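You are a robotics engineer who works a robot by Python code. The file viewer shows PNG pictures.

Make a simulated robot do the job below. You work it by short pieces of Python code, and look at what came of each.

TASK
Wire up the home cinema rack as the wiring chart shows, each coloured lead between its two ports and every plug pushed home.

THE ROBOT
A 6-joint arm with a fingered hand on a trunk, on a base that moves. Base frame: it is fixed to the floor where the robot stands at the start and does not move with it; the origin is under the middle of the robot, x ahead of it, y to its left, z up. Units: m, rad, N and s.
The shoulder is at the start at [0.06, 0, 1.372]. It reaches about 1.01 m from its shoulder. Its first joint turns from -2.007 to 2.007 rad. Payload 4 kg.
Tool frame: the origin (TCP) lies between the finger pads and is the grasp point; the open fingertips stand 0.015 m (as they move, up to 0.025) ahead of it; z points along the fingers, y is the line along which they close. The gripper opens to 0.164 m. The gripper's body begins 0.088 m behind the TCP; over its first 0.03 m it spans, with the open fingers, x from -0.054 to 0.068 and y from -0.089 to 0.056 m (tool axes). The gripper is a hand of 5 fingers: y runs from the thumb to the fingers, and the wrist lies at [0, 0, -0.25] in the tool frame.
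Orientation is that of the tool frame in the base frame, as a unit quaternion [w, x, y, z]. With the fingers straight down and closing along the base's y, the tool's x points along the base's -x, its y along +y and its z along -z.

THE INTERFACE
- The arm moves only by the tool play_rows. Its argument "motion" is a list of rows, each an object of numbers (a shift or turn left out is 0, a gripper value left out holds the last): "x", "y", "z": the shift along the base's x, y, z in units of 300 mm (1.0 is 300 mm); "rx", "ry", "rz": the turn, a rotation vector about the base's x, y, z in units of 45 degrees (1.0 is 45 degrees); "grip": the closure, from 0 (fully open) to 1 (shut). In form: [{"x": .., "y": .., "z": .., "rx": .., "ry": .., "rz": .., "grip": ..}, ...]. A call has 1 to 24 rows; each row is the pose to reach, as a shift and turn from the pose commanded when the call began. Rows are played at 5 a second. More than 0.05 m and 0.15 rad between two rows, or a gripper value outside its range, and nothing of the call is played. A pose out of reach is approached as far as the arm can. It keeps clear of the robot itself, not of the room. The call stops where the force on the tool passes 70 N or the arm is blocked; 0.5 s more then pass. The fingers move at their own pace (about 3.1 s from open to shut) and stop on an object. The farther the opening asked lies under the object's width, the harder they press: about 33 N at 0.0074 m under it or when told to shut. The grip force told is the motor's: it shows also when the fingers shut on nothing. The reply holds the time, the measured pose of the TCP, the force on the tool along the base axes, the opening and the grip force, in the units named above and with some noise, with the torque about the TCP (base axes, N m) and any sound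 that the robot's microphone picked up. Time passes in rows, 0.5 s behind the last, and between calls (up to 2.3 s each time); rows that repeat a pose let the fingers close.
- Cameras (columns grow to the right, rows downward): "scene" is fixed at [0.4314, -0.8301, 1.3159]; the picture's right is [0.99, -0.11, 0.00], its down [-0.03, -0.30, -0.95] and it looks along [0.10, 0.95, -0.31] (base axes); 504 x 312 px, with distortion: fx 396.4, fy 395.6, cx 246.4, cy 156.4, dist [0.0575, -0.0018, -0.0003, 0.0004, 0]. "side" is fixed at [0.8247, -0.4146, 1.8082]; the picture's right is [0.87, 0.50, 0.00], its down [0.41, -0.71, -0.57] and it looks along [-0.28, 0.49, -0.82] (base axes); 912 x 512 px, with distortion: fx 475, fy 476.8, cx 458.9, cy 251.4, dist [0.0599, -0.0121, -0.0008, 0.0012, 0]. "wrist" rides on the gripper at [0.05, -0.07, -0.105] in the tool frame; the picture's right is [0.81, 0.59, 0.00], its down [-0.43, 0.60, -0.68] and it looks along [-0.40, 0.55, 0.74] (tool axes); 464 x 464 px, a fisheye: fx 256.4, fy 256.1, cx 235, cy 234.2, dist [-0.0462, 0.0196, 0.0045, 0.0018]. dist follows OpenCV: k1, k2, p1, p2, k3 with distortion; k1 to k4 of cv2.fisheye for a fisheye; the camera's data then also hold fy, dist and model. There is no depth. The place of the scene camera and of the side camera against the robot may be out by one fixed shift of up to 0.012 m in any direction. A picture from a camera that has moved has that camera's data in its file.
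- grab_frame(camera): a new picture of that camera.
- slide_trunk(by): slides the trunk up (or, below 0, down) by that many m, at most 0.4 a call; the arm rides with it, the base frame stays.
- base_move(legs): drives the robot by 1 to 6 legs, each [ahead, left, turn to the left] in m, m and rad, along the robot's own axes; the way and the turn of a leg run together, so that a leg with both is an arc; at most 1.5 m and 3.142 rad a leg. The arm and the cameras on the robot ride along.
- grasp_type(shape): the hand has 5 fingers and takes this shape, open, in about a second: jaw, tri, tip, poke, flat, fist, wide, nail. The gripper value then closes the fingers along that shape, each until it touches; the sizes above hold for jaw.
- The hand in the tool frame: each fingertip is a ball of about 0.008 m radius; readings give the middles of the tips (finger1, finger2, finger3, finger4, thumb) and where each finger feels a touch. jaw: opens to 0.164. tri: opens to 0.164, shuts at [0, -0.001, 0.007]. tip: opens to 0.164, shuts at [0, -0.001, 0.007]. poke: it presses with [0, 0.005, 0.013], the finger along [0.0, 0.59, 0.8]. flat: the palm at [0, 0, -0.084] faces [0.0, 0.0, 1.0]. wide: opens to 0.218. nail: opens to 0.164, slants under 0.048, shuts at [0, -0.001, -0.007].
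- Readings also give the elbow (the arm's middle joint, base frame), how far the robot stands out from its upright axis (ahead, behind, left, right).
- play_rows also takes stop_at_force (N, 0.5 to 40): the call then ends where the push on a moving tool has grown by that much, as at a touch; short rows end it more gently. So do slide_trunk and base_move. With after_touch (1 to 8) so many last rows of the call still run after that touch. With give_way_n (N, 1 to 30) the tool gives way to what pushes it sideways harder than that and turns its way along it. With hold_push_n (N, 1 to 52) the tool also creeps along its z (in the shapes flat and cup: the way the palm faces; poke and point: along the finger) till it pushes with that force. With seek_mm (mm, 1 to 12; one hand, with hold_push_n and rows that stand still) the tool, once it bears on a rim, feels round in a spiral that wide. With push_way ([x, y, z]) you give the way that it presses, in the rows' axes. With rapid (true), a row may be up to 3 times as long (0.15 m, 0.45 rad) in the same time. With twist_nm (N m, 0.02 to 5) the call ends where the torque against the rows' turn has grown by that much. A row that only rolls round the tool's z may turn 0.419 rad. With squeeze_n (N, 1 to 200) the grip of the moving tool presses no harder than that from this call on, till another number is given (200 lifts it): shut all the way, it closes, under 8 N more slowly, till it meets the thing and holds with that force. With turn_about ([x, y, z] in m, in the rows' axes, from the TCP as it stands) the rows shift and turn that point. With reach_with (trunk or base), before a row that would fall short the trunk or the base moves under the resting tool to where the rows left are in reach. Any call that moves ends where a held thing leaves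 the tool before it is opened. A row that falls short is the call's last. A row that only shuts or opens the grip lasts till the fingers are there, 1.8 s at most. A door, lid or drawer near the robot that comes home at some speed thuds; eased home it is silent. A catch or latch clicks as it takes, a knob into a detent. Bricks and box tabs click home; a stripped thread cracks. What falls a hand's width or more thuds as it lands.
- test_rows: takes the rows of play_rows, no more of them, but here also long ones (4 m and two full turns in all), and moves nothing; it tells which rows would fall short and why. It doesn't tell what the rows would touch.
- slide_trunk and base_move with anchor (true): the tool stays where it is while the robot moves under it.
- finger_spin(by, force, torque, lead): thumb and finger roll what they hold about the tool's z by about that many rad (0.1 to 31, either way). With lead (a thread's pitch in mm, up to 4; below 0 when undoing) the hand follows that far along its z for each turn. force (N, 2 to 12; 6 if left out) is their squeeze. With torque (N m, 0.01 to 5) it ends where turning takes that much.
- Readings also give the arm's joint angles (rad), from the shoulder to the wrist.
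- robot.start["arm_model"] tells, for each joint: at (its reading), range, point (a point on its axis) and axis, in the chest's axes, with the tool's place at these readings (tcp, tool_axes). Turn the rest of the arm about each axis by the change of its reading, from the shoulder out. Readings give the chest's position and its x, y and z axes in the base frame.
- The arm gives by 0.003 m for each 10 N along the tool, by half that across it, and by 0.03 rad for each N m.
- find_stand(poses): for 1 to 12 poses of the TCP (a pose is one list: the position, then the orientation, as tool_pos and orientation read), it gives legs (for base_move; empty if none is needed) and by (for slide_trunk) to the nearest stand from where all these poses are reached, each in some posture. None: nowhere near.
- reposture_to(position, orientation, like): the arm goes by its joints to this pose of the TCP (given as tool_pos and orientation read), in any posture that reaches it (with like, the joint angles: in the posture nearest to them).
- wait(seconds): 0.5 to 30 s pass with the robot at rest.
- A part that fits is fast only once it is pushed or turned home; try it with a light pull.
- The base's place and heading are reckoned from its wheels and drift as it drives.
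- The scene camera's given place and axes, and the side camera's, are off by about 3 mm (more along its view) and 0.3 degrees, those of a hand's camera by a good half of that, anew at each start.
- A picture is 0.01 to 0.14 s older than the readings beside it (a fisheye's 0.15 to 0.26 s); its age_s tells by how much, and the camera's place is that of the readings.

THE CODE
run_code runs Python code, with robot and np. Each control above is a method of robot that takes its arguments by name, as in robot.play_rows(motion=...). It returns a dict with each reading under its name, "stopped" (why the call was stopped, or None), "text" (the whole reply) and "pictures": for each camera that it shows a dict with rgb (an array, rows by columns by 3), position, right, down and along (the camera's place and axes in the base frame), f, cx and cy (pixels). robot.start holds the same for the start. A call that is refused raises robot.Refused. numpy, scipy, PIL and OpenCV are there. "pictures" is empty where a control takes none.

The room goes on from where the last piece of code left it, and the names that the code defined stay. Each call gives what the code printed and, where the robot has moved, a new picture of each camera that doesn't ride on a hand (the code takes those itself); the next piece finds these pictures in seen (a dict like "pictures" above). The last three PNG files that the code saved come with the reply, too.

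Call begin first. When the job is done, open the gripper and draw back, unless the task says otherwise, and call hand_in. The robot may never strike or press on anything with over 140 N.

Request:
begin()

```text
The code runs in /workdir/runs/start0.
time: 0.0
tool_pos: [0.3989, -0.2096, 1.22]
orientation: [-0.001, 0.0, 1.0, -0.001]
force: [-0.5, -0.8, 0.0]
moment: [0.0, 0.03, -0.05]
opening: 0.1641
grip_force: 0.1
shape: jaw
fingertips: [[0.0851, -0.0279, 0.007], [0.0529, 0.0721, 0.0066], [-0.053, 0.0729, 0.0067], [-0.0847, -0.0284, 0.0074], [0.0001, -0.0901, 0.0069]]
joint angles: [0.555, 0.108, 0.0, 2.215, 0.0, 0.82, -2.126]
elbow: [0.1261, -0.0355, 1.7151]
trunk travel left (down, up): [-0.9, 0.09]
robot x, y, heading: [-0.0012, -0.0021, -0.003]
stands out: [0.496, 0.308, 0.308, 0.309]
chest position: [0.0001, 0.0003, 1.3719]
chest axes: [[1.0, 0.0, -0.0007], [0.0, 1.0, -0.0002], [0.0007, 0.0002, 1.0]]
at 0 s; pictures: scene, side
```

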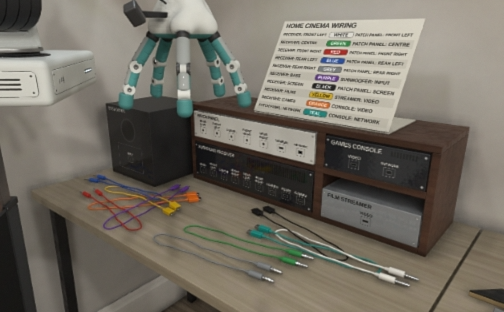

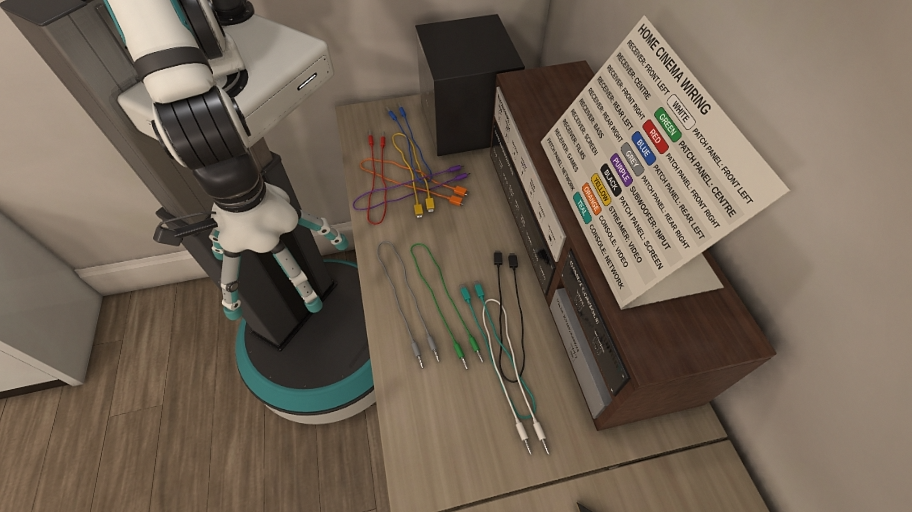

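```python
import cv2, json
from PIL import Image
print(robot.start.keys())
print(robot.start['arm_model'])
for k,p in robot.start['pictures'].items():
    print(k,{a:b for a,b in p.items() if a!='rgb'})
def save(img,name,s=1,box=None):
    if box is not None:
        x0,y0,x1,y1=box; img=img[y0:y1,x0:x1]
    if s!=1: img=cv2.resize(img,None,fx=s,fy=s,interpolation=cv2.INTER_CUBIC)
    Image.fromarray(img).save(name)
P=robot.start['pictures']
save(P['scene']['rgb'],'a.png',3)
save(P['side']['rgb'],'b.png',3,(330,0,800,480))
r=robot.grab_frame(camera='wrist')
print(r['text']); 
w=r['pictures']['wrist']
print({a:b for a,b in w.items() if a!='rgb'})
save(w['rgb'],'c.png',2)
```

```text
dict_keys(['stopped', 'text', 'time', 'tool_pos', 'orientation', 'force', 'moment', 'opening', 'grip_force', 'shape', 'fingertips', 'joint angles', 'elbow', 'trunk travel left (down, up)', 'robot x, y, heading', 'stands out', 'chest position', 'chest axes', 'pictures', 'arm_model'])
{'at': [0.55536, 0.10751, 0.0, 2.2143, -0.00052, 0.81978, -2.12564], 'range': [[-1.95477, 1.95477], [-0.31416, 2.70526], [0.0, 0.0], [0.03491, 2.56563], [-2.86234, 2.86234], [-1.41372, 1.41372], [-3.00197, 3.00197]], 'point': [[0.0591, -0.0003, -0.0996], [0.059, -0.0003, 0.0004], [0.0686, -0.0063, 0.1056], [0.1239, -0.0407, 0.3469], [0.2269, -0.1046, 0.2872], [0.3977, -0.2105, 0.0997], [0.3978, -0.2105, 0.0297]], 'axis': [[0.0007, 0.0002, -1.0], [0.5272, 0.8497, 0.0005], [0.0, 0.0, 0.0], [0.5272, 0.8497, 0.0005], [0.6216, -0.3852, -0.682], [0.5269, 0.8499, 0.0002], [0.0006, -0.0001, -1.0]], 'slides': [False, False, False, False, False, False, False], 'tcp': [0.3979, -0.2105, -0.1503], 'tool_axes': [[-1.0, 0.0002, -0.0006], [0.0002, 1.0, -0.0001], [0.0006, -0.0001, -1.0]]}
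scene {'position': array([ 0.4314, -0.8301,  1.3159]), 'right': array([ 0.994 , -0.1098,  0.    ]), 'down': array([-0.0336, -0.3042, -0.952 ]), 'along': array([ 0.1045,  0.9462, -0.3061]), 'f': 396.4, 'cx': 246.4, 'cy': 156.4, 'fy': 395.6, 'dist': array([ 0.0575, -0.0018, -0.0003,  0.0004,  0.    ]), 'model': 'radial', 'age_s': 0.058}
wrist {'position': array([ 0.3502, -0.2782,  1.3258]), 'right': array([-0.809 ,  0.5878,  0.0014]), 'down': array([0.4334, 0.595 , 0.6769]), 'along': array([ 0.3971,  0.5482, -0.736 ]), 'f': 256.4, 'cx': 235.0, 'cy': 234.2, 'fy': 256.1, 'dist': array([-0.0462,  0.0196,  0.0045,  0.0018]), 'model': 'fisheye', 'age_s': 0.175}
side {'position': array([ 0.8247, -0.4146,  1.8082]), 'right': array([0.8652, 0.5015, 0.    ]), 'down': array([ 0.4131, -0.7126, -0.5671]), 'along': array([-0.2844,  0.4906, -0.8236]), 'f': 475.0, 'cx': 458.9, 'cy': 251.4, 'fy': 476.8, 'dist': array([ 0.0599, -0.0121, -0.0008,  0.0012,  0.    ]), 'model': 'radial', 'age_s': 0.093}
taken
{'position': array([ 0.3502, -0.2782,  1.3258]), 'right': array([-0.809 ,  0.5878,  0.0014]), 'down': array([0.4334, 0.595 , 0.6769]), 'along': array([ 0.3971,  0.5482, -0.736 ]), 'f': 256.4, 'cx': 235.0, 'cy': 234.2, 'fy': 256.1, 'dist': array([-0.0462,  0.0196,  0.0045,  0.0018]), 'model': 'fisheye', 'age_s': 0.175}
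at 0 s; pictures: a.png, b.png, c.png
```

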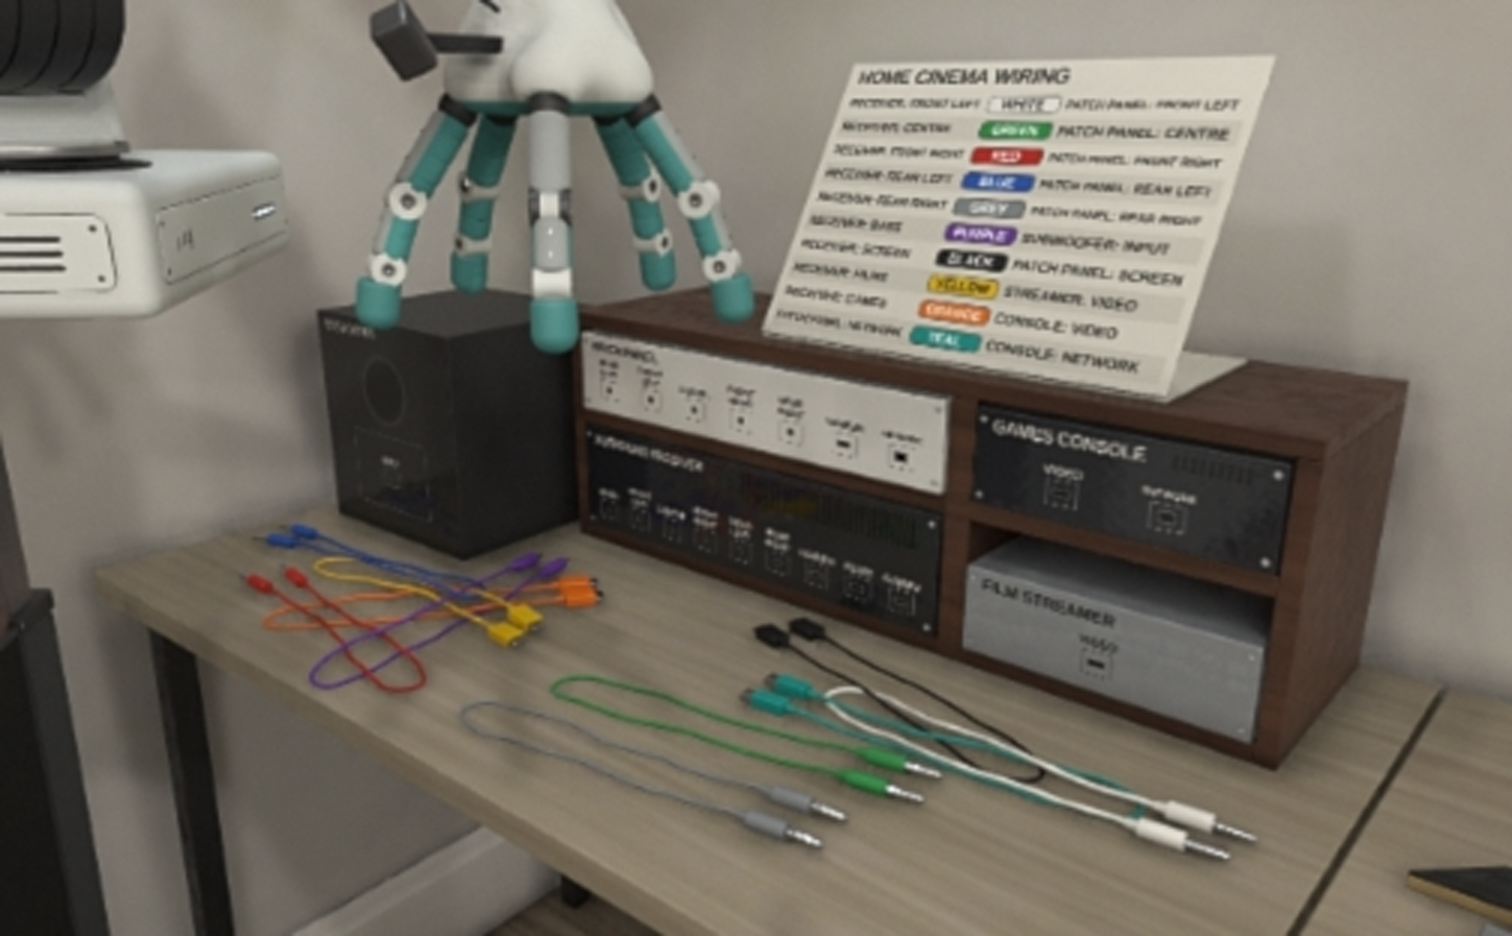

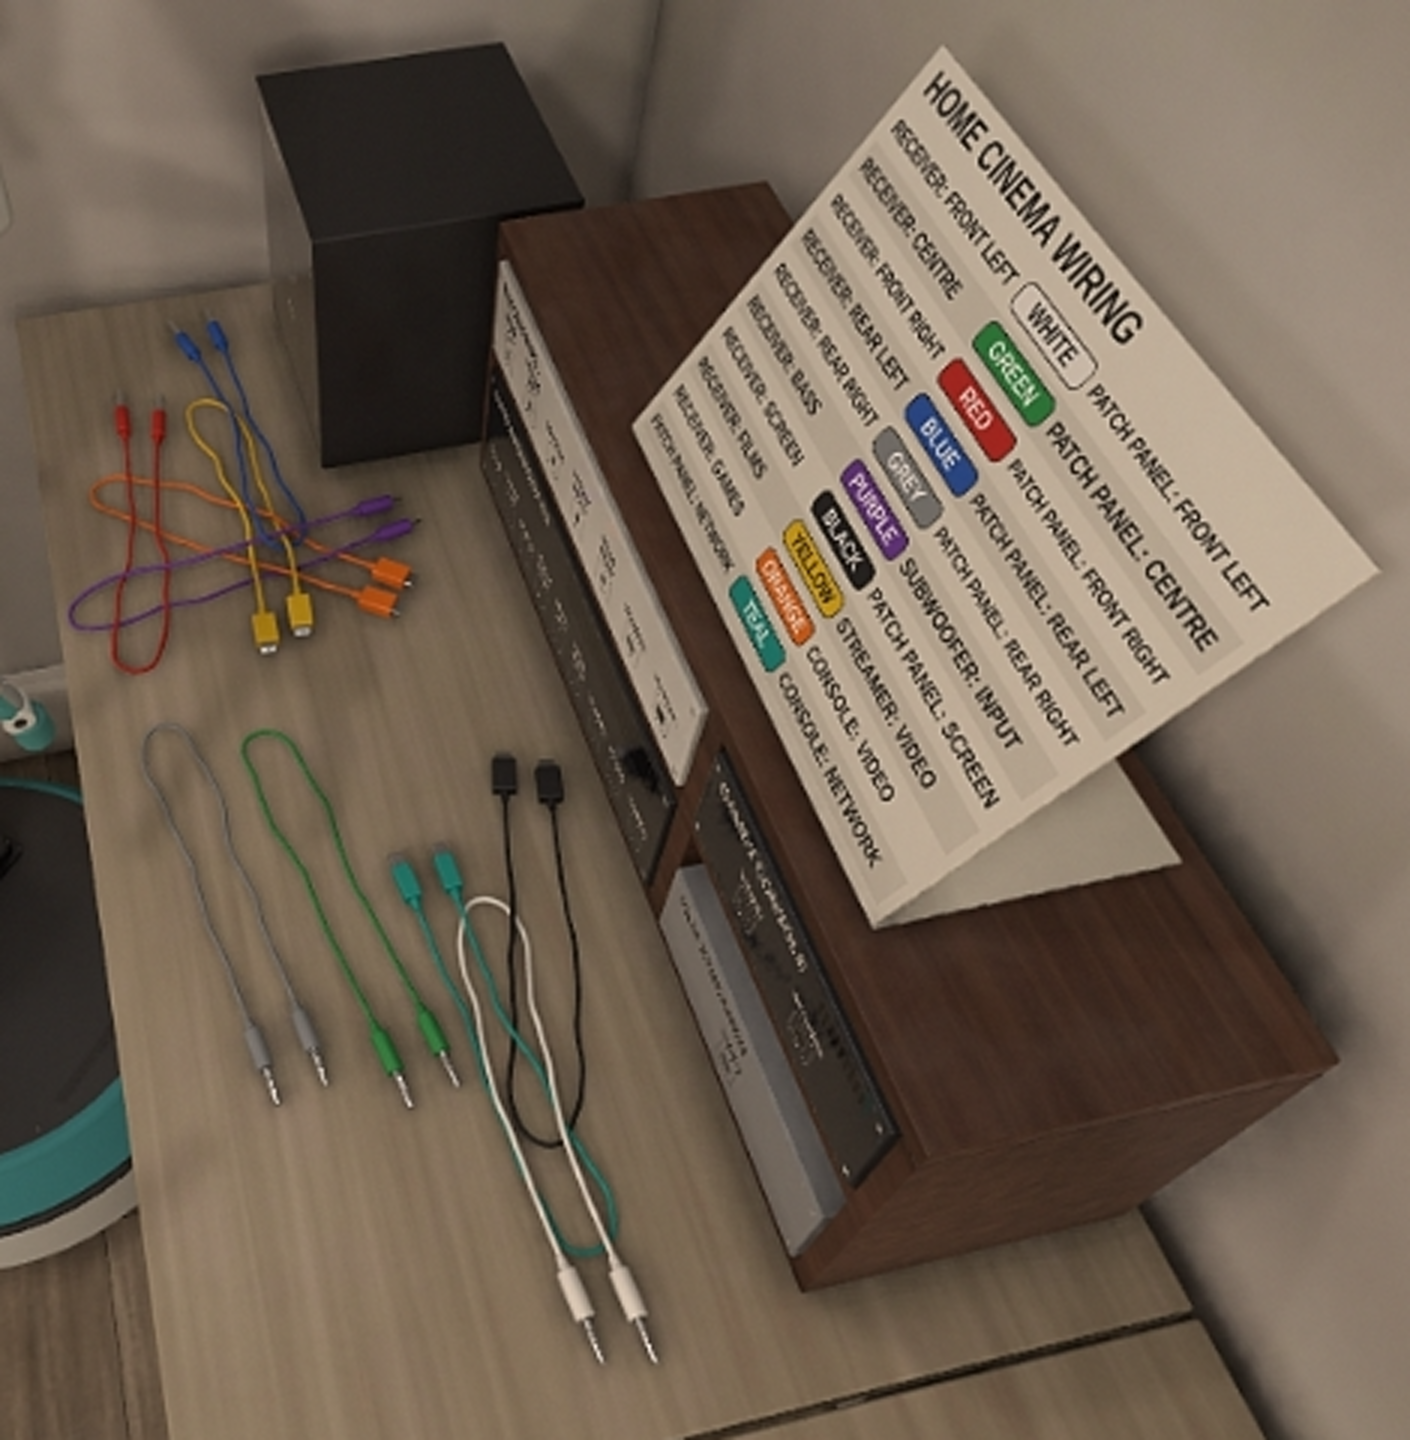

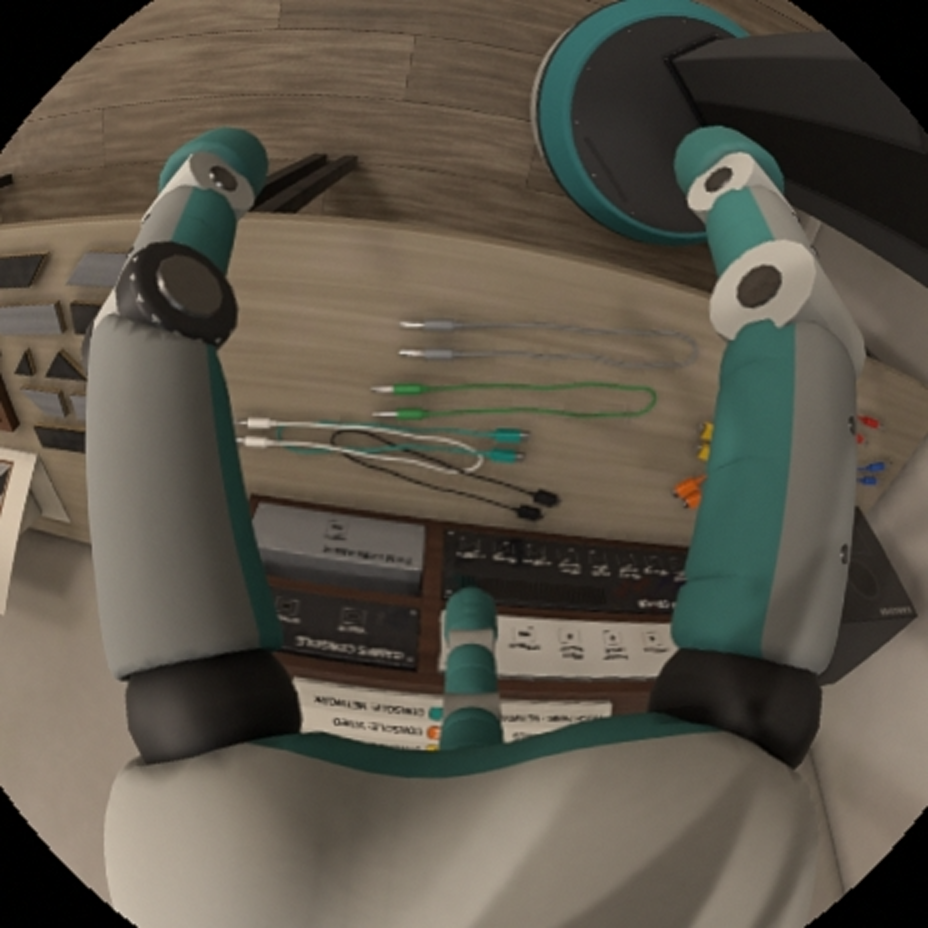

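```python
from scipy.spatial.transform import Rotation as Rot
from scipy.optimize import least_squares
np.set_printoptions(precision=4,suppress=True,linewidth=160)
def Kof(p): return np.array([[p['f'],0,p['cx']],[0,p.get('fy',p['f']),p['cy']],[0,0,1.]])
def Rof(p): return np.stack([p['right'],p['down'],p['along']],1)
def ray(p,uv):
    uv=np.array(uv,float).reshape(-1,1,2)
    if p['model']=='fisheye': n=cv2.fisheye.undistortPoints(uv,Kof(p),np.array(p['dist'],float))
    else: n=cv2.undistortPoints(uv,Kof(p),np.array(p['dist'],float))
    n=n.reshape(-1,2); d=np.c_[n,np.ones(len(n))]@Rof(p).T
    d/=np.linalg.norm(d,axis=1,keepdims=True)
    return d[0] if len(d)==1 else d
def proj(p,X):
    X=np.array(X,float); one=X.ndim==1; X=X.reshape(-1,3)
    c=(X-p['position'])@Rof(p)
    if p['model']=='fisheye':
        r=np.hypot(c[:,0],c[:,1]); th=np.arctan2(r,c[:,2]); k=p['dist']
        td=th*(1+k[0]*th**2+k[1]*th**4+k[2]*th**6+k[3]*th**8)
        s=td/np.maximum(r,1e-12); u=np.c_[p['f']*c[:,0]*s+p['cx'],p['fy']*c[:,1]*s+p['cy']]
    else:
        u=cv2.projectPoints(c,np.zeros(3),np.zeros(3),Kof(p),np.array(p['dist'],float))[0].reshape(-1,2)
    return u[0] if one else u
def tri(obs):
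    A=np.zeros((3,3));b=np.zeros(3)
    for p,uv in obs:
        d=ray(p,uv);M=np.eye(3)-np.outer(d,d);A+=M;b+=M@p['position']
    X=np.linalg.solve(A,b)
    return X,[float(np.round(np.linalg.norm(proj(p,X)-uv),2)) for p,uv in obs]
def onz(p,uv,z):
    d=ray(p,uv);return p['position']+d*(z-p['position'][2])/d[2]
def onplane(p,uv,X0,n):
    d=ray(p,uv);return p['position']+d*((X0-p['position'])@n)/(d@n)
sc,sd=P['scene'],P['side']
def A(x,y): return ((x+.5)/3-.5,(y+.5)/3-.5)
def B(x,y): return ((x+.5)/3-.5+330,(y+.5)/3-.5)
pts={'rack_br':(A(1276,770),B(805,1293)),'rack_tr':(A(1327,447),B(917,1163)),'rack_tr_back':(A(1409,381),B(1338,1062)),
'rack_tl':(A(572,320),B(500,225)),'sub_bot':(A(463,557),B(323,467)),'sub_top':(A(452,337),B(314,241)),'sub_tl':(A(317,311),B(257,77)),
'table_c':(A(95,570),B(17,320)),'grey1':(A(765,824),B(258,1048)),'grey2':(A(790,798),B(305,1029)),'white1':(A(1160,835),B(574,1292)),'white2':(A(1190,817),B(628,1290)),
'red1':(A(260,583),B(122,421)),'chart_br':(A(1167,402),B(877,928)),'chart_bl':(A(763,332),B(633,427)),'chart_tr':(A(1276,55),B(1382,571)),'chart_tl':(A(853,63),B(944,45))}
for k,(a,b) in pts.items(): print(k,*tri([(sc,a),(sd,b)]))
```

```text
rack_br [ 0.9399 -0.0535  0.8023] [0.35, 0.33]
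rack_tr [ 0.9369 -0.0585  1.0688] [0.02, 0.1]
rack_tr_back [1.1084 0.1064 1.0725] [0.21, 0.22]
rack_tl [0.3845 0.538  1.0645] [1.39, 1.88]
sub_bot [0.2576 0.4396 0.8148] [0.54, 0.58]
sub_top [0.2619 0.44   1.0667] [1.42, 1.78]
sub_tl [0.0869 0.6209 1.0637] [0.81, 0.98]
table_c [-0.1387  0.4657  0.8088] [1.12, 1.07]
grey1 [ 0.5296 -0.097   0.811 ] [0.33, 0.32]
grey2 [ 0.5521 -0.067   0.8113] [0.4, 0.4]
white1 [ 0.807  -0.1343  0.8083] [0.21, 0.27]
white2 [ 0.838  -0.115   0.8083] [0.41, 0.49]
red1 [0.052  0.3923 0.8147] [1.1, 1.1]
chart_br [0.8741 0.0596 1.0736] [0.12, 0.22]
chart_bl [0.5846 0.3595 1.0797] [0.6, 0.83]
chart_tr [0.9818 0.1621 1.3365] [0.13, 0.17]
chart_tl [0.6922 0.465  1.3386] [0.06, 0.1]
at 0 s; pictures: none, as the robot has not moved
```

```python
ims=[];ws=[]
for sh in ['tip','nail','tri']:
    r=robot.grasp_type(shape=sh)
    print(sh,r['opening'],r['fingertips'])
    s0=robot.grab_frame(camera='scene')['pictures']['scene']['rgb'][0:140,100:290]
    r=robot.play_rows(motion=[{'grip':0.85}]*2)
    r=robot.play_rows(motion=[{'grip':0.85}]*6)
    print(' ',r['opening'],r['fingertips'])
    s1=robot.grab_frame(camera='scene')['pictures']['scene']['rgb'][0:140,100:290]
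    ims.append(np.vstack([s0,s1]))
    ws.append(robot.grab_frame(camera='wrist')['pictures']['wrist']['rgb'])
print(r['text'])
save(np.hstack(ims),'a.png',2.5); save(np.hstack(ws),'b.png',1)
```

```text
tip 0.1641 [[0.1125, -0.0362, -0.0104], [0.0529, 0.0721, 0.0066], [-0.053, 0.0729, 0.0067], [-0.1118, -0.0358, -0.0097], [0.0001, -0.0901, 0.0069]]
  0.0236 [[0.1125, -0.0362, -0.0104], [0.0125, 0.0162, 0.0064], [-0.0113, 0.0157, 0.0072], [-0.1118, -0.0358, -0.0097], [-0.0001, -0.0199, 0.0073]]
nail 0.154 [[0.1125, -0.0362, -0.0104], [0.0522, 0.0716, 0.0073], [-0.0522, 0.0708, 0.0067], [-0.1118, -0.0358, -0.0097], [0.0001, -0.0896, 0.0064]]
  0.0254 [[0.1125, -0.0362, -0.0104], [0.0122, 0.0166, -0.0078], [-0.0124, 0.0172, -0.0079], [-0.1118, -0.0358, -0.0097], [0.0006, -0.0202, -0.0082]]
tri 0.1601 [[0.1125, -0.0362, -0.0104], [0.0501, 0.0704, 0.0076], [-0.0516, 0.0697, 0.0088], [-0.1118, -0.0358, -0.0097], [-0.0001, -0.0892, 0.0069]]
  0.0251 [[0.1103, -0.0366, -0.0097], [0.0127, 0.0157, 0.0065], [-0.0114, 0.0163, 0.0069], [-0.1116, -0.0354, -0.0094], [0.0003, -0.02, 0.0059]]
time: 18.0
tool_pos: [0.3984, -0.2104, 1.2215]
orientation: [-0.001, 0.0, 1.0, -0.001]
force: [-0.5, -0.4, 0.1]
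mean force: [-0.3, 0.03, 0.09]
moment: [0.01, -0.01, 0.01]
opening: 0.0251
grip_force: 0.1
shape: tri
fingertips: [[0.1103, -0.0366, -0.0097], [0.0127, 0.0157, 0.0065], [-0.0114, 0.0163, 0.0069], [-0.1116, -0.0354, -0.0094], [0.0003, -0.02, 0.0059]]
joint angles: [0.557, 0.106, 0.0, 2.213, -0.002, 0.822, -2.126]
elbow: [0.1261, -0.0355, 1.7151]
joints allow a turn about the tool's z of: [5.061, -0.873]
trunk travel left (down, up): [-0.9, 0.09]
robot x, y, heading: [-0.0012, -0.0021, -0.003]
stands out: [0.524, 0.308, 0.308, 0.308]
chest position: [0.0001, 0.0003, 1.3719]
chest axes: [[1.0, 0.0, -0.0007], [0.0, 1.0, -0.0002], [0.0007, 0.0002, 1.0]]
at 18 s; pictures: scene, side, a.png, b.png
```

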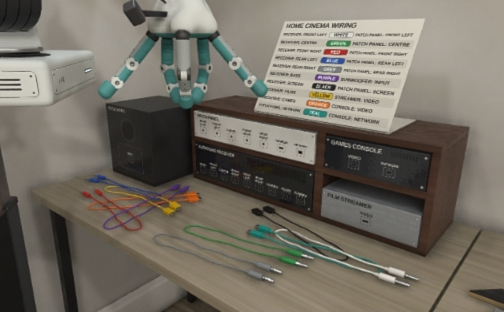

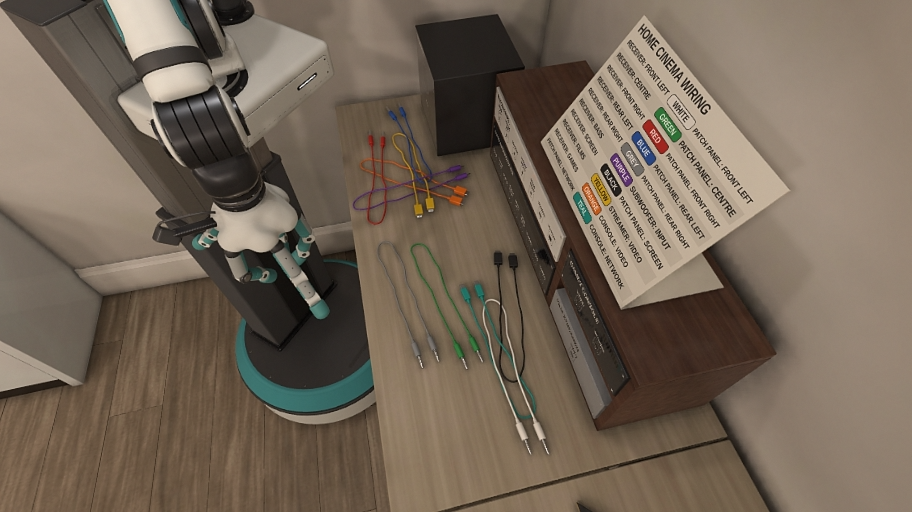

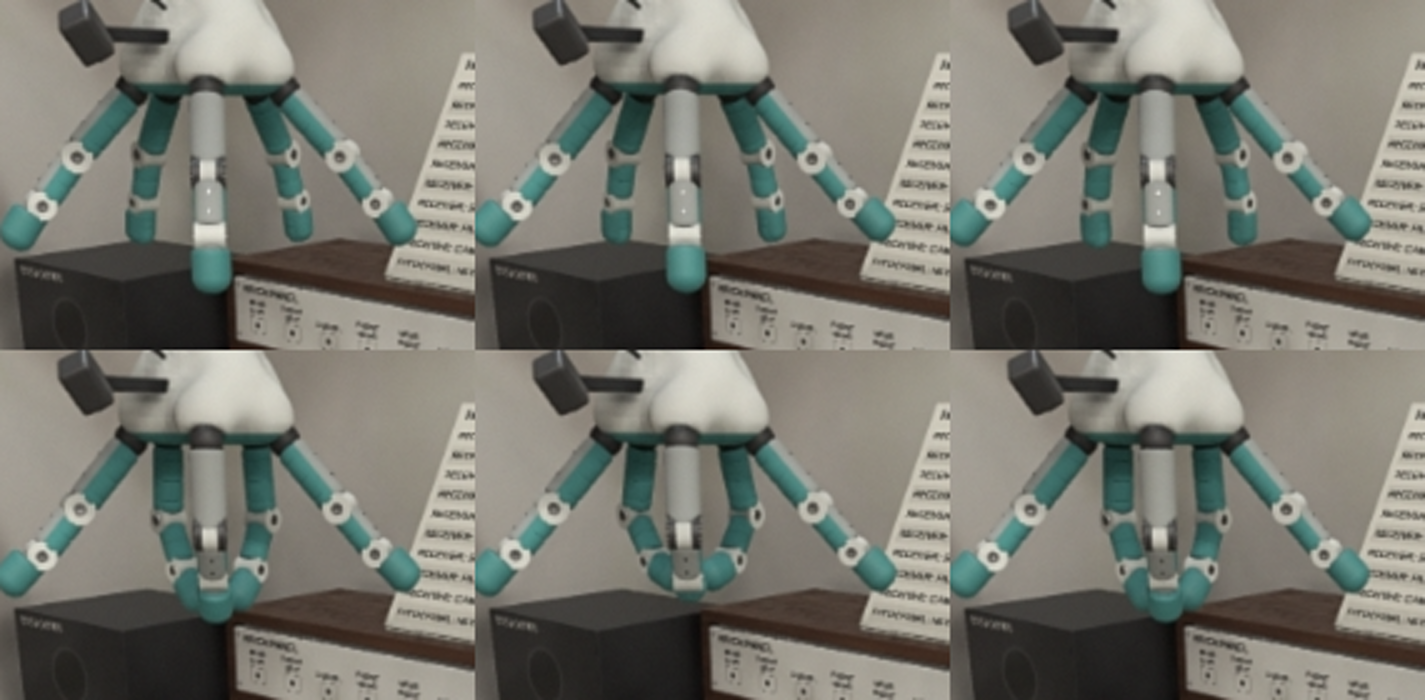

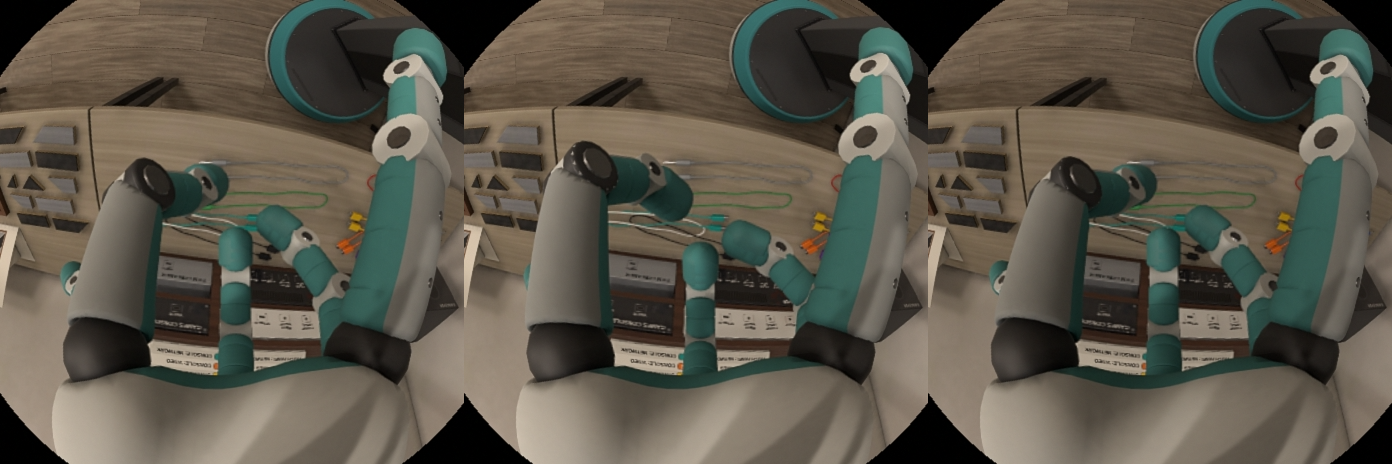

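```python
r=robot.grasp_type(shape='jaw')
for g in [0.6,0.7,0.8,0.9,1.0]:
    r=robot.play_rows(motion=[{'grip':g}]*5)
    print(g,r['opening'],r['grip_force'],r['fingertips'])
    if g==0.8:
        s1=robot.grab_frame(camera='scene')['pictures']['scene']['rgb'][0:140,100:290]; w1=robot.grab_frame(camera='wrist')
s2=robot.grab_frame(camera='scene')['pictures']['scene']['rgb'][0:140,100:290]; w2=robot.grab_frame(camera='wrist')
print(w2.keys(), r.keys())
for i in range(5):
    r=robot.wait(seconds=0.5); w=robot.grab_frame(camera='wrist')['pictures']['wrist']
    print(r['tool_pos'],r['orientation'],r['joint angles'],r['chest position'],w['position'],w['along'])
save(np.hstack([s1,s2]),'a.png',3); save(np.hstack([w1['pictures']['wrist']['rgb'],w2['pictures']['wrist']['rgb']]),'b.png',1)
```

```text
0.6 0.0669 0.0 [[0.0391, -0.0131, 0.0058], [0.0239, 0.0323, 0.0063], [-0.0239, 0.0327, 0.007], [-0.0385, -0.0136, 0.0061], [-0.0001, -0.0408, 0.0065]]
0.7 0.0498 0.1 [[0.0309, -0.0106, 0.0056], [0.0194, 0.026, 0.0061], [-0.0198, 0.0262, 0.0055], [-0.0309, -0.0099, 0.0056], [0.0, -0.0317, 0.006]]
0.8 0.0331 0.0 [[0.0224, -0.0082, 0.0067], [0.014, 0.0202, 0.0063], [-0.0138, 0.0194, 0.0061], [-0.0235, -0.0078, 0.0054], [-0.0003, -0.0247, 0.007]]
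0.9 0.0174 0.0 [[0.0149, -0.0048, 0.0064], [0.0102, 0.0124, 0.0073], [-0.009, 0.0122, 0.0059], [-0.016, -0.0052, 0.006], [-0.0004, -0.0164, 0.0064]]
1.0 0.0 32.5 [[0.0082, -0.0032, 0.0077], [0.0031, 0.0044, 0.0093], [-0.0057, 0.0071, 0.0077], [-0.0067, -0.0013, 0.0098], [-0.0003, -0.0065, 0.0065]]
dict_keys(['stopped', 'text', 'taken', 'pictures']) dict_keys(['stopped', 'text', 'time', 'tool_pos', 'orientation', 'force', 'mean force', 'moment', 'opening', 'grip_force', 'shape', 'fingertips', 'joint angles', 'elbow', "joints allow a turn about the tool's z of", 'trunk travel left (down, up)', 'robot x, y, heading', 'stands out', 'chest position', 'chest axes', 'pictures'])
[0.3984, -0.2104, 1.2215] [-0.001, 0.0, 1.0, -0.001] [0.557, 0.106, 0.0, 2.213, -0.002, 0.822, -2.126] [0.0001, 0.0003, 1.3719] [ 0.3493 -0.2787  1.3261] [ 0.3966  0.5467 -0.7374]
[0.3984, -0.2104, 1.2215] [-0.001, 0.0, 1.0, -0.001] [0.557, 0.106, 0.0, 2.213, -0.002, 0.822, -2.126] [0.0001, 0.0003, 1.3719] [ 0.3493 -0.2787  1.3261] [ 0.3966  0.5467 -0.7374]
[0.3984, -0.2104, 1.2215] [-0.001, 0.0, 1.0, -0.001] [0.557, 0.106, 0.0, 2.213, -0.002, 0.822, -2.126] [0.0001, 0.0003, 1.3719] [ 0.3493 -0.2787  1.3261] [ 0.3966  0.5467 -0.7374]
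[0.3984, -0.2104, 1.2215] [-0.001, 0.0, 1.0, -0.001] [0.557, 0.106, 0.0, 2.213, -0.002, 0.822, -2.126] [0.0001, 0.0003, 1.3719] [ 0.3493 -0.2787  1.3261] [ 0.3967  0.5466 -0.7374]
[0.3984, -0.2104, 1.2215] [-0.001, 0.0, 1.0, -0.001] [0.557, 0.106, 0.0, 2.213, -0.002, 0.822, -2.126] [0.0001, 0.0003, 1.3719] [ 0.3493 -0.2787  1.3261] [ 0.3966  0.5467 -0.7374]
at 32 s; pictures: scene, side, a.png, b.png
```

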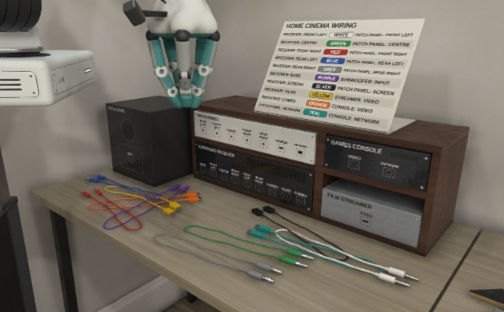

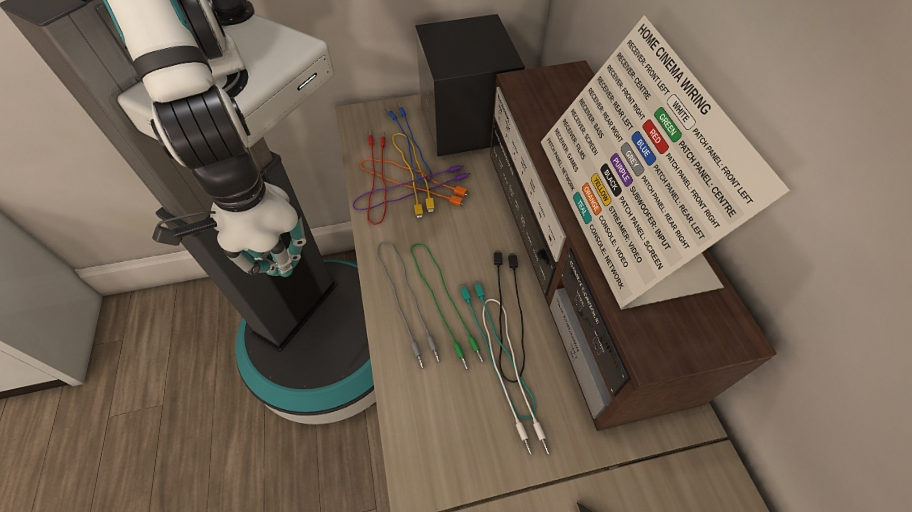

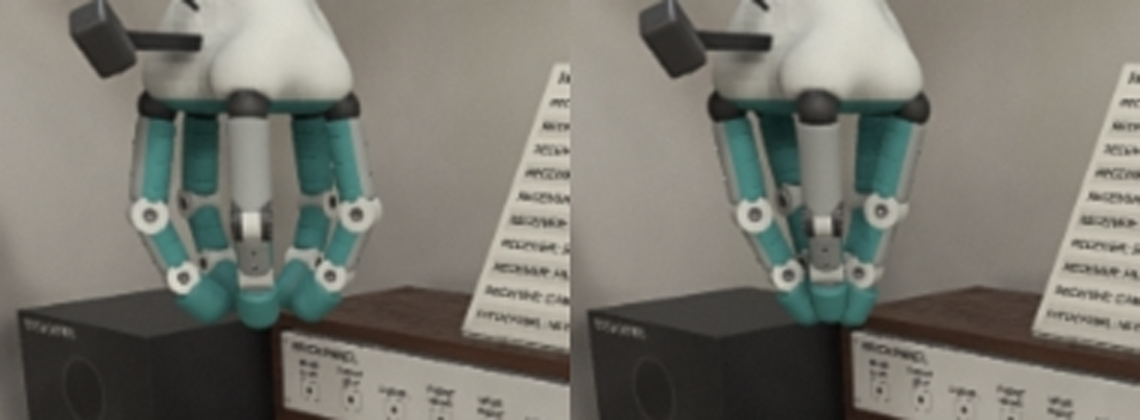

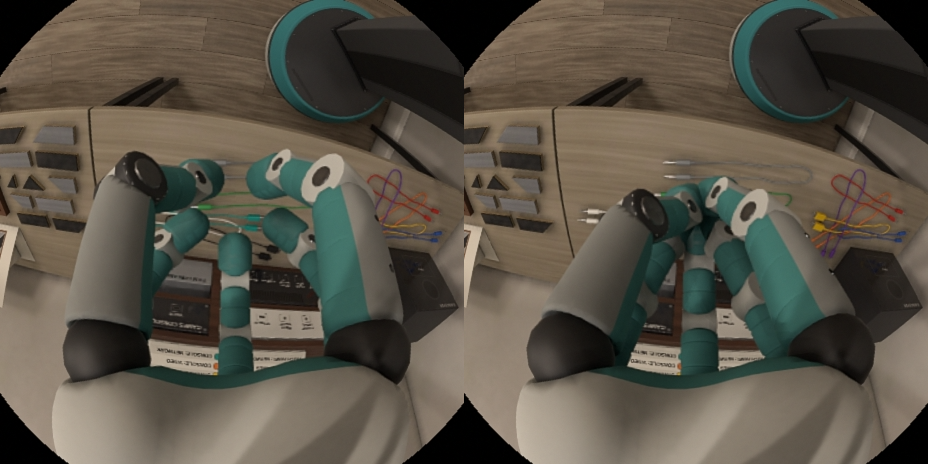

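```python
lib = r'''
import numpy as np, cv2, time, pickle
from PIL import Image
from scipy.spatial.transform import Rotation as Rot
from scipy.optimize import least_squares
AM=robot.start['arm_model']
JI=[0,1,3,4,5,6]
def fk(q,chest_p=None,chest_R=None,full=False):
    R=np.eye(3);t=np.zeros(3);pts=[]
    for i in range(7):
        p=np.array(AM['point'][i]);pts.append(R@p+t)
        a=np.array(AM['axis'][i])
        if np.linalg.norm(a)<.5: continue
        Ri=Rot.from_rotvec(a/np.linalg.norm(a)*(q[i]-AM['at'][i])).as_matrix()
        t=t+R@(p-Ri@p);R=R@Ri
    p=R@np.array(AM['tcp'])+t;Rt=R@np.array(AM['tool_axes']).T
    if chest_p is not None:
        p=chest_R@p+chest_p;Rt=chest_R@Rt;pts=[chest_R@x+chest_p for x in pts]
    return (p,Rt,np.array(pts)) if full else (p,Rt)
def q2R(q): return Rot.from_quat([q[1],q[2],q[3],q[0]]).as_matrix()
def R2q(R):
    q=Rot.from_matrix(R).as_quat();return [float(q[3]),float(q[0]),float(q[1]),float(q[2])]
class S: pass
def upd(r):
    if 'tool_pos' in r:
        S.r=r;S.p=np.array(r['tool_pos'],float);S.R=q2R(r['orientation']);S.q=np.array(r['joint angles'],float)
        S.cp=np.array(r['chest position'],float);S.cR=np.array(r['chest axes'],float).T
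    return r
LO=np.array([x[0] for x in AM['range']]);HI=np.array([x[1] for x in AM['range']])
def ik(p,R,q0,cp=None,cR=None,bounded=True):
    cp=S.cp if cp is None else cp;cR=S.cR if cR is None else cR
    def f(x):
        q=np.zeros(7);q[JI]=x;a,b=fk(q,cp,cR)
        return np.r_[a-p,0.3*Rot.from_matrix(b@R.T).as_rotvec()]
    x0=np.array(q0,float)[JI]
    if bounded: s=least_squares(f,np.clip(x0,LO[JI]+1e-3,HI[JI]-1e-3),bounds=(LO[JI],HI[JI]),max_nfev=60)
    else: s=least_squares(f,x0,max_nfev=60)
    q=np.zeros(7);q[JI]=s.x
    return q,np.linalg.norm(s.fun)
def wpic(): 
    w=robot.grab_frame(camera='wrist')['pictures']['wrist'];w['tp']=S.p.copy();w['tR']=S.R.copy();return w
def pic(c): return robot.grab_frame(camera=c)['pictures'][c]
def rowsfor(poses,p0,R0,grip=None):
    rows=[]
    for p,R in poses:
        d=(p-p0)/0.3;v=Rot.from_matrix(R@R0.T).as_rotvec()/(np.pi/4)
        row=dict(x=float(d[0]),y=float(d[1]),z=float(d[2]),rx=float(v[0]),ry=float(v[1]),rz=float(v[2]))
        if grip is not None: row['grip']=float(grip)
        rows.append(row)
    return rows
def interp(p0,R0,p1,R1,step,rstep):
    v=Rot.from_matrix(R1@R0.T).as_rotvec()
    n=int(max(1,np.ceil(np.linalg.norm(p1-p0)/step-1e-6),np.ceil(np.linalg.norm(v)/rstep-1e-6)))
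    return [(p0+(p1-p0)*k/n,Rot.from_rotvec(v*k/n).as_matrix()@R0) for k in range(1,n+1)]
'''
open('lib.py','w').write(lib);exec(lib)
upd(r)
print(fk(S.q,S.cp,S.cR),S.p)
U=np.array([0.684,-0.729,0]);U/=np.linalg.norm(U);N=np.array([-U[1],U[0],0]);Z=np.array([0,0,1.])
def un(X): return np.array([X@U,X@N,X[2]])
for nm,uv,z in [('cab1',(103,297),0),('cab2',(85,382),0),('cab3',(0,398),0),('wall',(190,279),0),('wall2',(105,295),0),('tabl',(336,106),.805),('tabl2',(388,510),.805),('tabback',(712,404),.805),('seam',(420,503),.805)]:
    print(nm,un(onz(sd,uv,z)))
for k,(a,b) in pts.items(): print(k,un(tri([(sc,a),(sd,b)])[0]))
save(w1['pictures']['wrist']['rgb'],'a.png',1)
```

```text
(array([ 0.3977, -0.2112,  1.2224]), array([[-1.    ,  0.0005, -0.0002],
       [ 0.0005,  1.    , -0.0015],
       [ 0.0002, -0.0015, -1.    ]])) [ 0.3984 -0.2104  1.2215]
cab1 [-0.4587 -0.9207  0.    ]
cab2 [-0.083  -0.9166  0.    ]
cab3 [-0.0914 -1.1964  0.    ]
wall [-0.4696 -0.5808  0.    ]
wall2 [-0.4671 -0.9145 -0.    ]
tabl [-0.445   0.2172  0.805 ]
tabl2 [0.7266 0.2156 0.805 ]
tabback [0.6836 0.8964 0.805 ]
seam [0.7292 0.275  0.805 ]
rack_br [0.6822 0.6488 0.8023]
rack_tr [0.6837 0.6432 1.0688]
rack_tr_back [0.6808 0.8811 1.0725]
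rack_tl [-0.1293  0.6485  1.0645]
sub_bot [-0.1444  0.4886  0.8148]
sub_top [-0.1417  0.492   1.0667]
sub_tl [-0.3933  0.4882  1.0637]
table_c [-0.4346  0.2175  0.8088]
grey1 [0.4331 0.3198 0.811 ]
grey2 [0.4267 0.3568 0.8113]
white1 [0.6501 0.4966 0.8083]
white2 [0.6573 0.5324 0.8083]
red1 [-0.2505  0.3064  0.8147]
chart_br [0.5546 0.6783 1.0736]
chart_bl [0.1378 0.6723 1.0797]
chart_tr [0.5536 0.8269 1.3365]
chart_tl [0.1345 0.823  1.3386]
at 32 s; pictures: a.png
```

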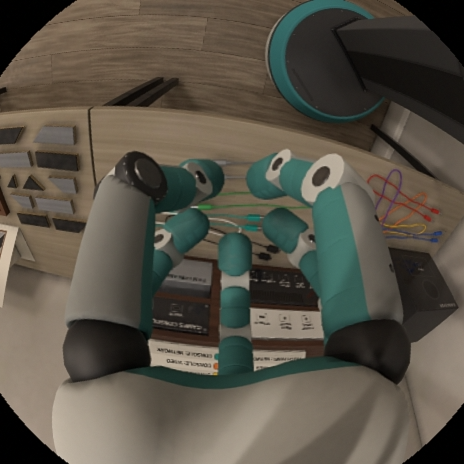

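```python
lib2 = r'''
def W(u,n,z): return U*u+N*n+Z*z
def Rz(a): return Rot.from_rotvec([0,0,a]).as_matrix()
def Rtool(yaw,tilt=60,spin=0,roll=0):
    f=Rz(np.radians(yaw))@N;t=np.radians(tilt)
    z=f*np.sin(t)-Z*np.cos(t);y=-(f*np.cos(t)+Z*np.sin(t))
    return Rot.from_rotvec(f*np.radians(roll)).as_matrix()@np.stack([np.cross(y,z),y,z],1)@Rz(np.radians(spin))
def pathq(poses,q0=None):
    q=S.q if q0 is None else q0;out=[];worst=0
    for p,R in poses:
        q,e=ik(p,R,q);out.append(q);worst=max(worst,e)
    return np.array(out),worst
def play(poses,grip=None,**kw):
    for i in range(0,len(poses),24):
        r=upd(robot.play_rows(motion=rowsfor(poses[i:i+24],S.p,S.R,grip),**kw))
        if r['stopped']:
            print('STOPPED:',r['stopped']);return r
    return r
def goto(p,R=None,grip=None,step=0.03,rstep=0.11,check=True,**kw):
    R=S.R if R is None else R;p=np.array(p,float)
    poses=interp(S.p,S.R,p,R,step,rstep)
    if check and len(poses)>2:
        qs,e=pathq(poses)
        if e>0.004: raise RuntimeError('path not reachable %.3f %s'%(e,qs[-1]))
    return play(poses,grip,**kw)
def grip(g,n=1,**kw): return upd(robot.play_rows(motion=[{'grip':float(g)}]*n,**kw))
def st():
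    r=S.r;print('t',r['time'],'unz',un(S.p),'F',un(np.array(r.get('mean force',r['force']))),'open',r['opening'],'gf',r['grip_force'],'q',S.q)
'''
open('lib2.py','w').write(lib2);exec(lib2)
grip(0);grip(0)
R0=S.R.copy()
goto(W(0.43,0.36,1.1));goto(W(0.43,0.36,0.87));st()
upd(robot.wait(seconds=0.5));wa=wpic()
goto(W(0.27,0.47,0.87));upd(robot.wait(seconds=0.5));wb=wpic();st()
save(wa['rgb'],'a.png',4,(110,60,370,300));save(wb['rgb'],'b.png',4,(110,60,370,300))
```

```text
t 38.2 unz [0.4298 0.3625 0.8705] F [-0.5609 -0.1594  0.    ] open 0.1632 gf 0.1 q [ 0.131  1.114  0.     1.703 -0.002  0.325 -1.7  ]
t 41.2 unz [0.268  0.4696 0.8701] F [-0.0092 -0.1559  0.1   ] open 0.1632 gf 0.1 q [-0.26   1.094  0.     1.768  0.     0.281 -1.311]
at 41 s; pictures: scene, side, a.png, b.png
```

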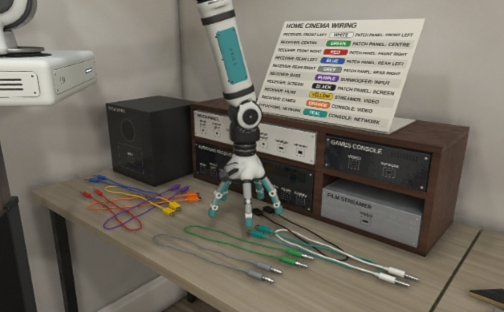

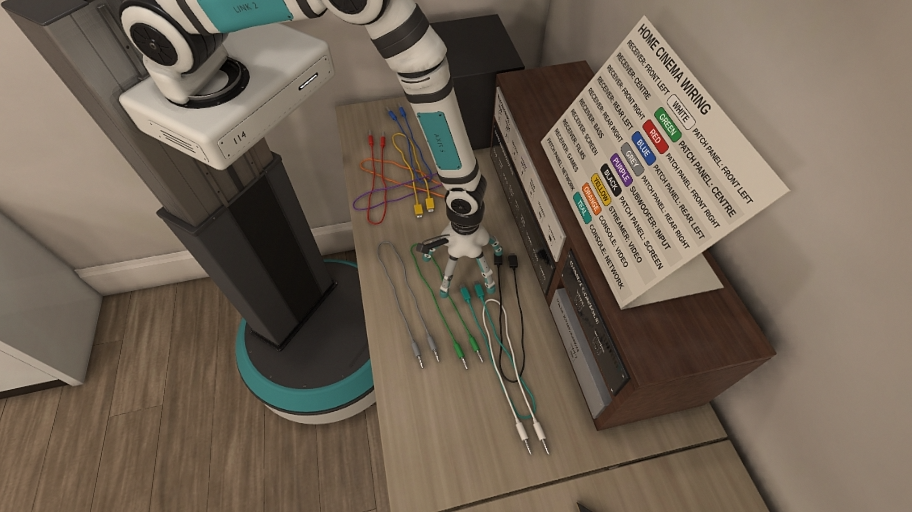

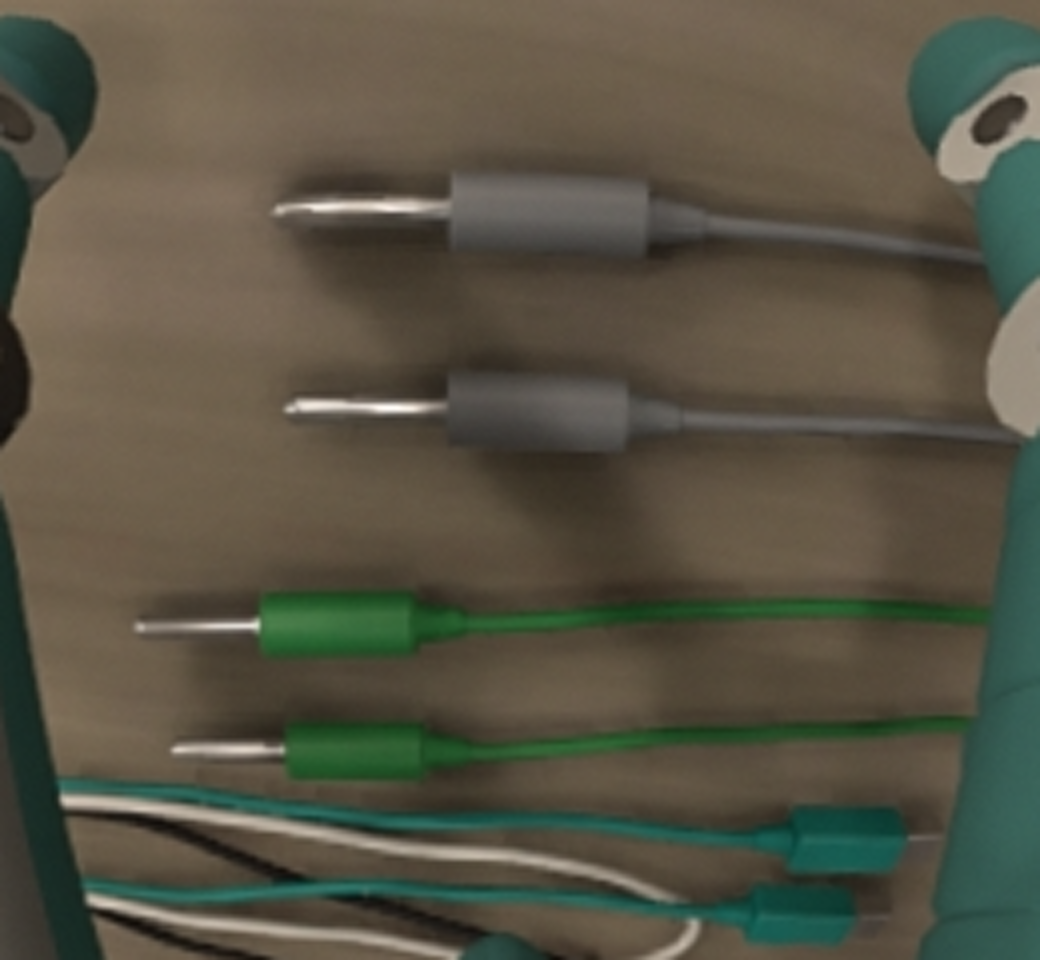

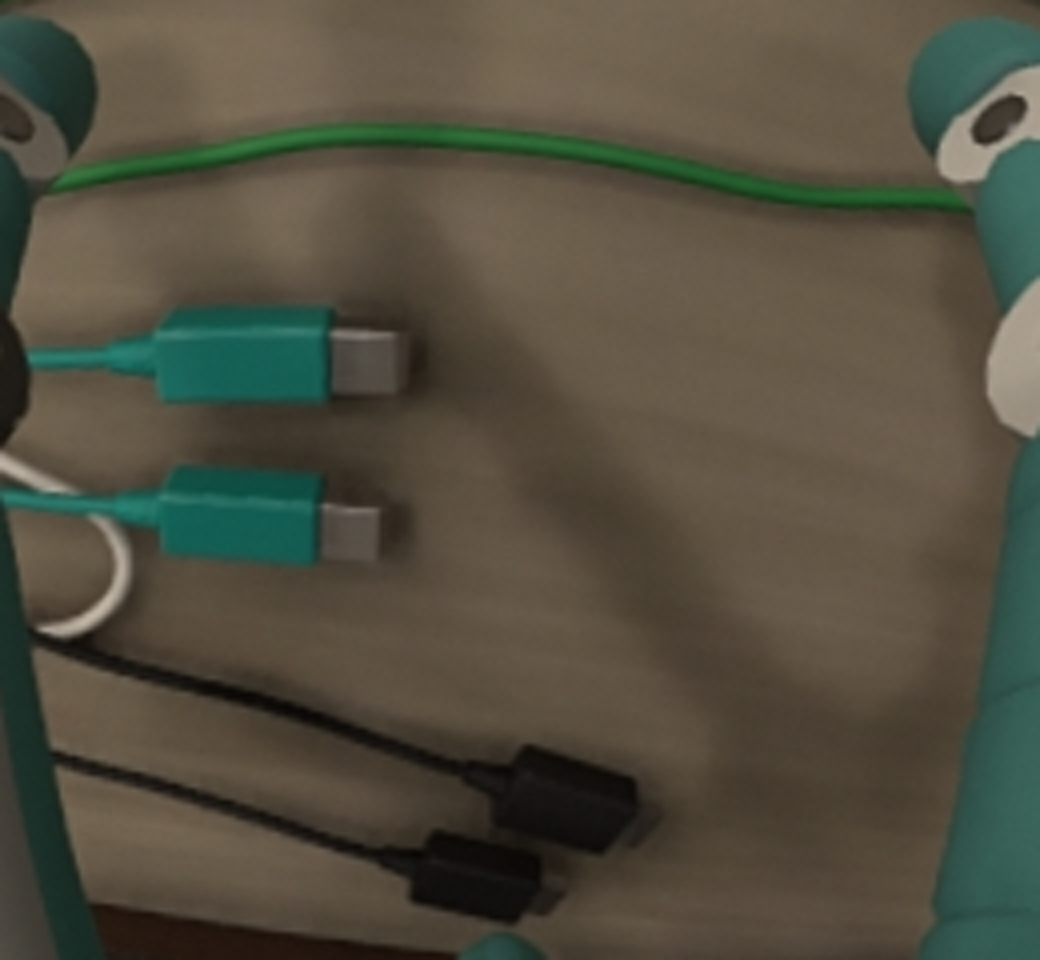

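```python
def C(x,y,box=(110,60),s=4): return ((x+.5)/s-.5+box[0],(y+.5)/s-.5+box[1])
print('teal1 rear top near', [un(v) if i==0 else v for i,v in enumerate(tri([(wa,C(793,843)),(wb,C(157,333))]))])
print('teal1 boot', [un(v) if i==0 else v for i,v in enumerate(tri([(wa,C(752,843)),(wb,C(105,357))]))])
for nm,uv in [('tip',(272,211)),('sh',(451,211)),('rear',(648,217)),('boot',(708,223)),('e1',(550,175)),('e2',(550,256)),('pin1',(400,199)),('pin2',(400,223))]:
    print(nm,un(onz(wa,C(*uv),0.812)))
for nm,uv,z in [('t_rear',(157,333),.818),('t_front',(330,327),.818),('t_rearfar',(160,402),.818),('t_frontfar',(328,402),.818),('t_bot',(172,310),.805),('nose',(398,332),.816),('nose2',(398,393),.816)]:
    print(nm,un(onz(wb,C(*uv),z)))
goto(W(0.2,0.45,0.9));goto(W(0.0,0.45,0.87));upd(robot.wait(seconds=0.5));wc=wpic();st()
goto(W(-0.04,0.42,0.87));upd(robot.wait(seconds=0.5));wd=wpic();st()
save(wc['rgb'],'a.png',4,(110,60,370,300));save(wd['rgb'],'b.png',4,(110,60,370,300))
```

```text
teal1 rear top near [array([0.3335, 0.4601, 0.812 ]), [0.82, 1.25]]
teal1 boot [array([0.3435, 0.4658, 0.8098]), [0.3, 0.39]]
tip [0.4752 0.3263 0.812 ]
sh [0.4462 0.3222 0.812 ]
rear [0.4148 0.3167 0.812 ]
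boot [0.4049 0.3152 0.812 ]
e1 [0.4319 0.3131 0.812 ]
e2 [0.4289 0.3271 0.812 ]
pin1 [0.4546 0.3215 0.812 ]
pin2 [0.454  0.3257 0.812 ]
t_rear [0.3312 0.4566 0.818 ]
t_front [0.3013 0.452  0.818 ]
t_rearfar [0.3303 0.47   0.818 ]
t_frontfar [0.3001 0.4662 0.818 ]
t_bot [0.3322 0.4575 0.805 ]
nose [0.2901 0.4521 0.816 ]
nose2 [0.2885 0.4635 0.816 ]
t 44.7 unz [0.0021 0.4515 0.8694] F [-0.1138  0.4633  0.26  ] open 0.1632 gf 0.0 q [-0.848  1.035  0.     1.993  0.009  0.112 -0.73 ]
t 46.1 unz [-0.0418  0.4192  0.8698] F [-0.0734  0.0826  0.03  ] open 0.1632 gf 0.2 q [-0.969  1.025  0.     2.065  0.017  0.052 -0.62 ]
at 46 s; pictures: scene, side, a.png, b.png
```

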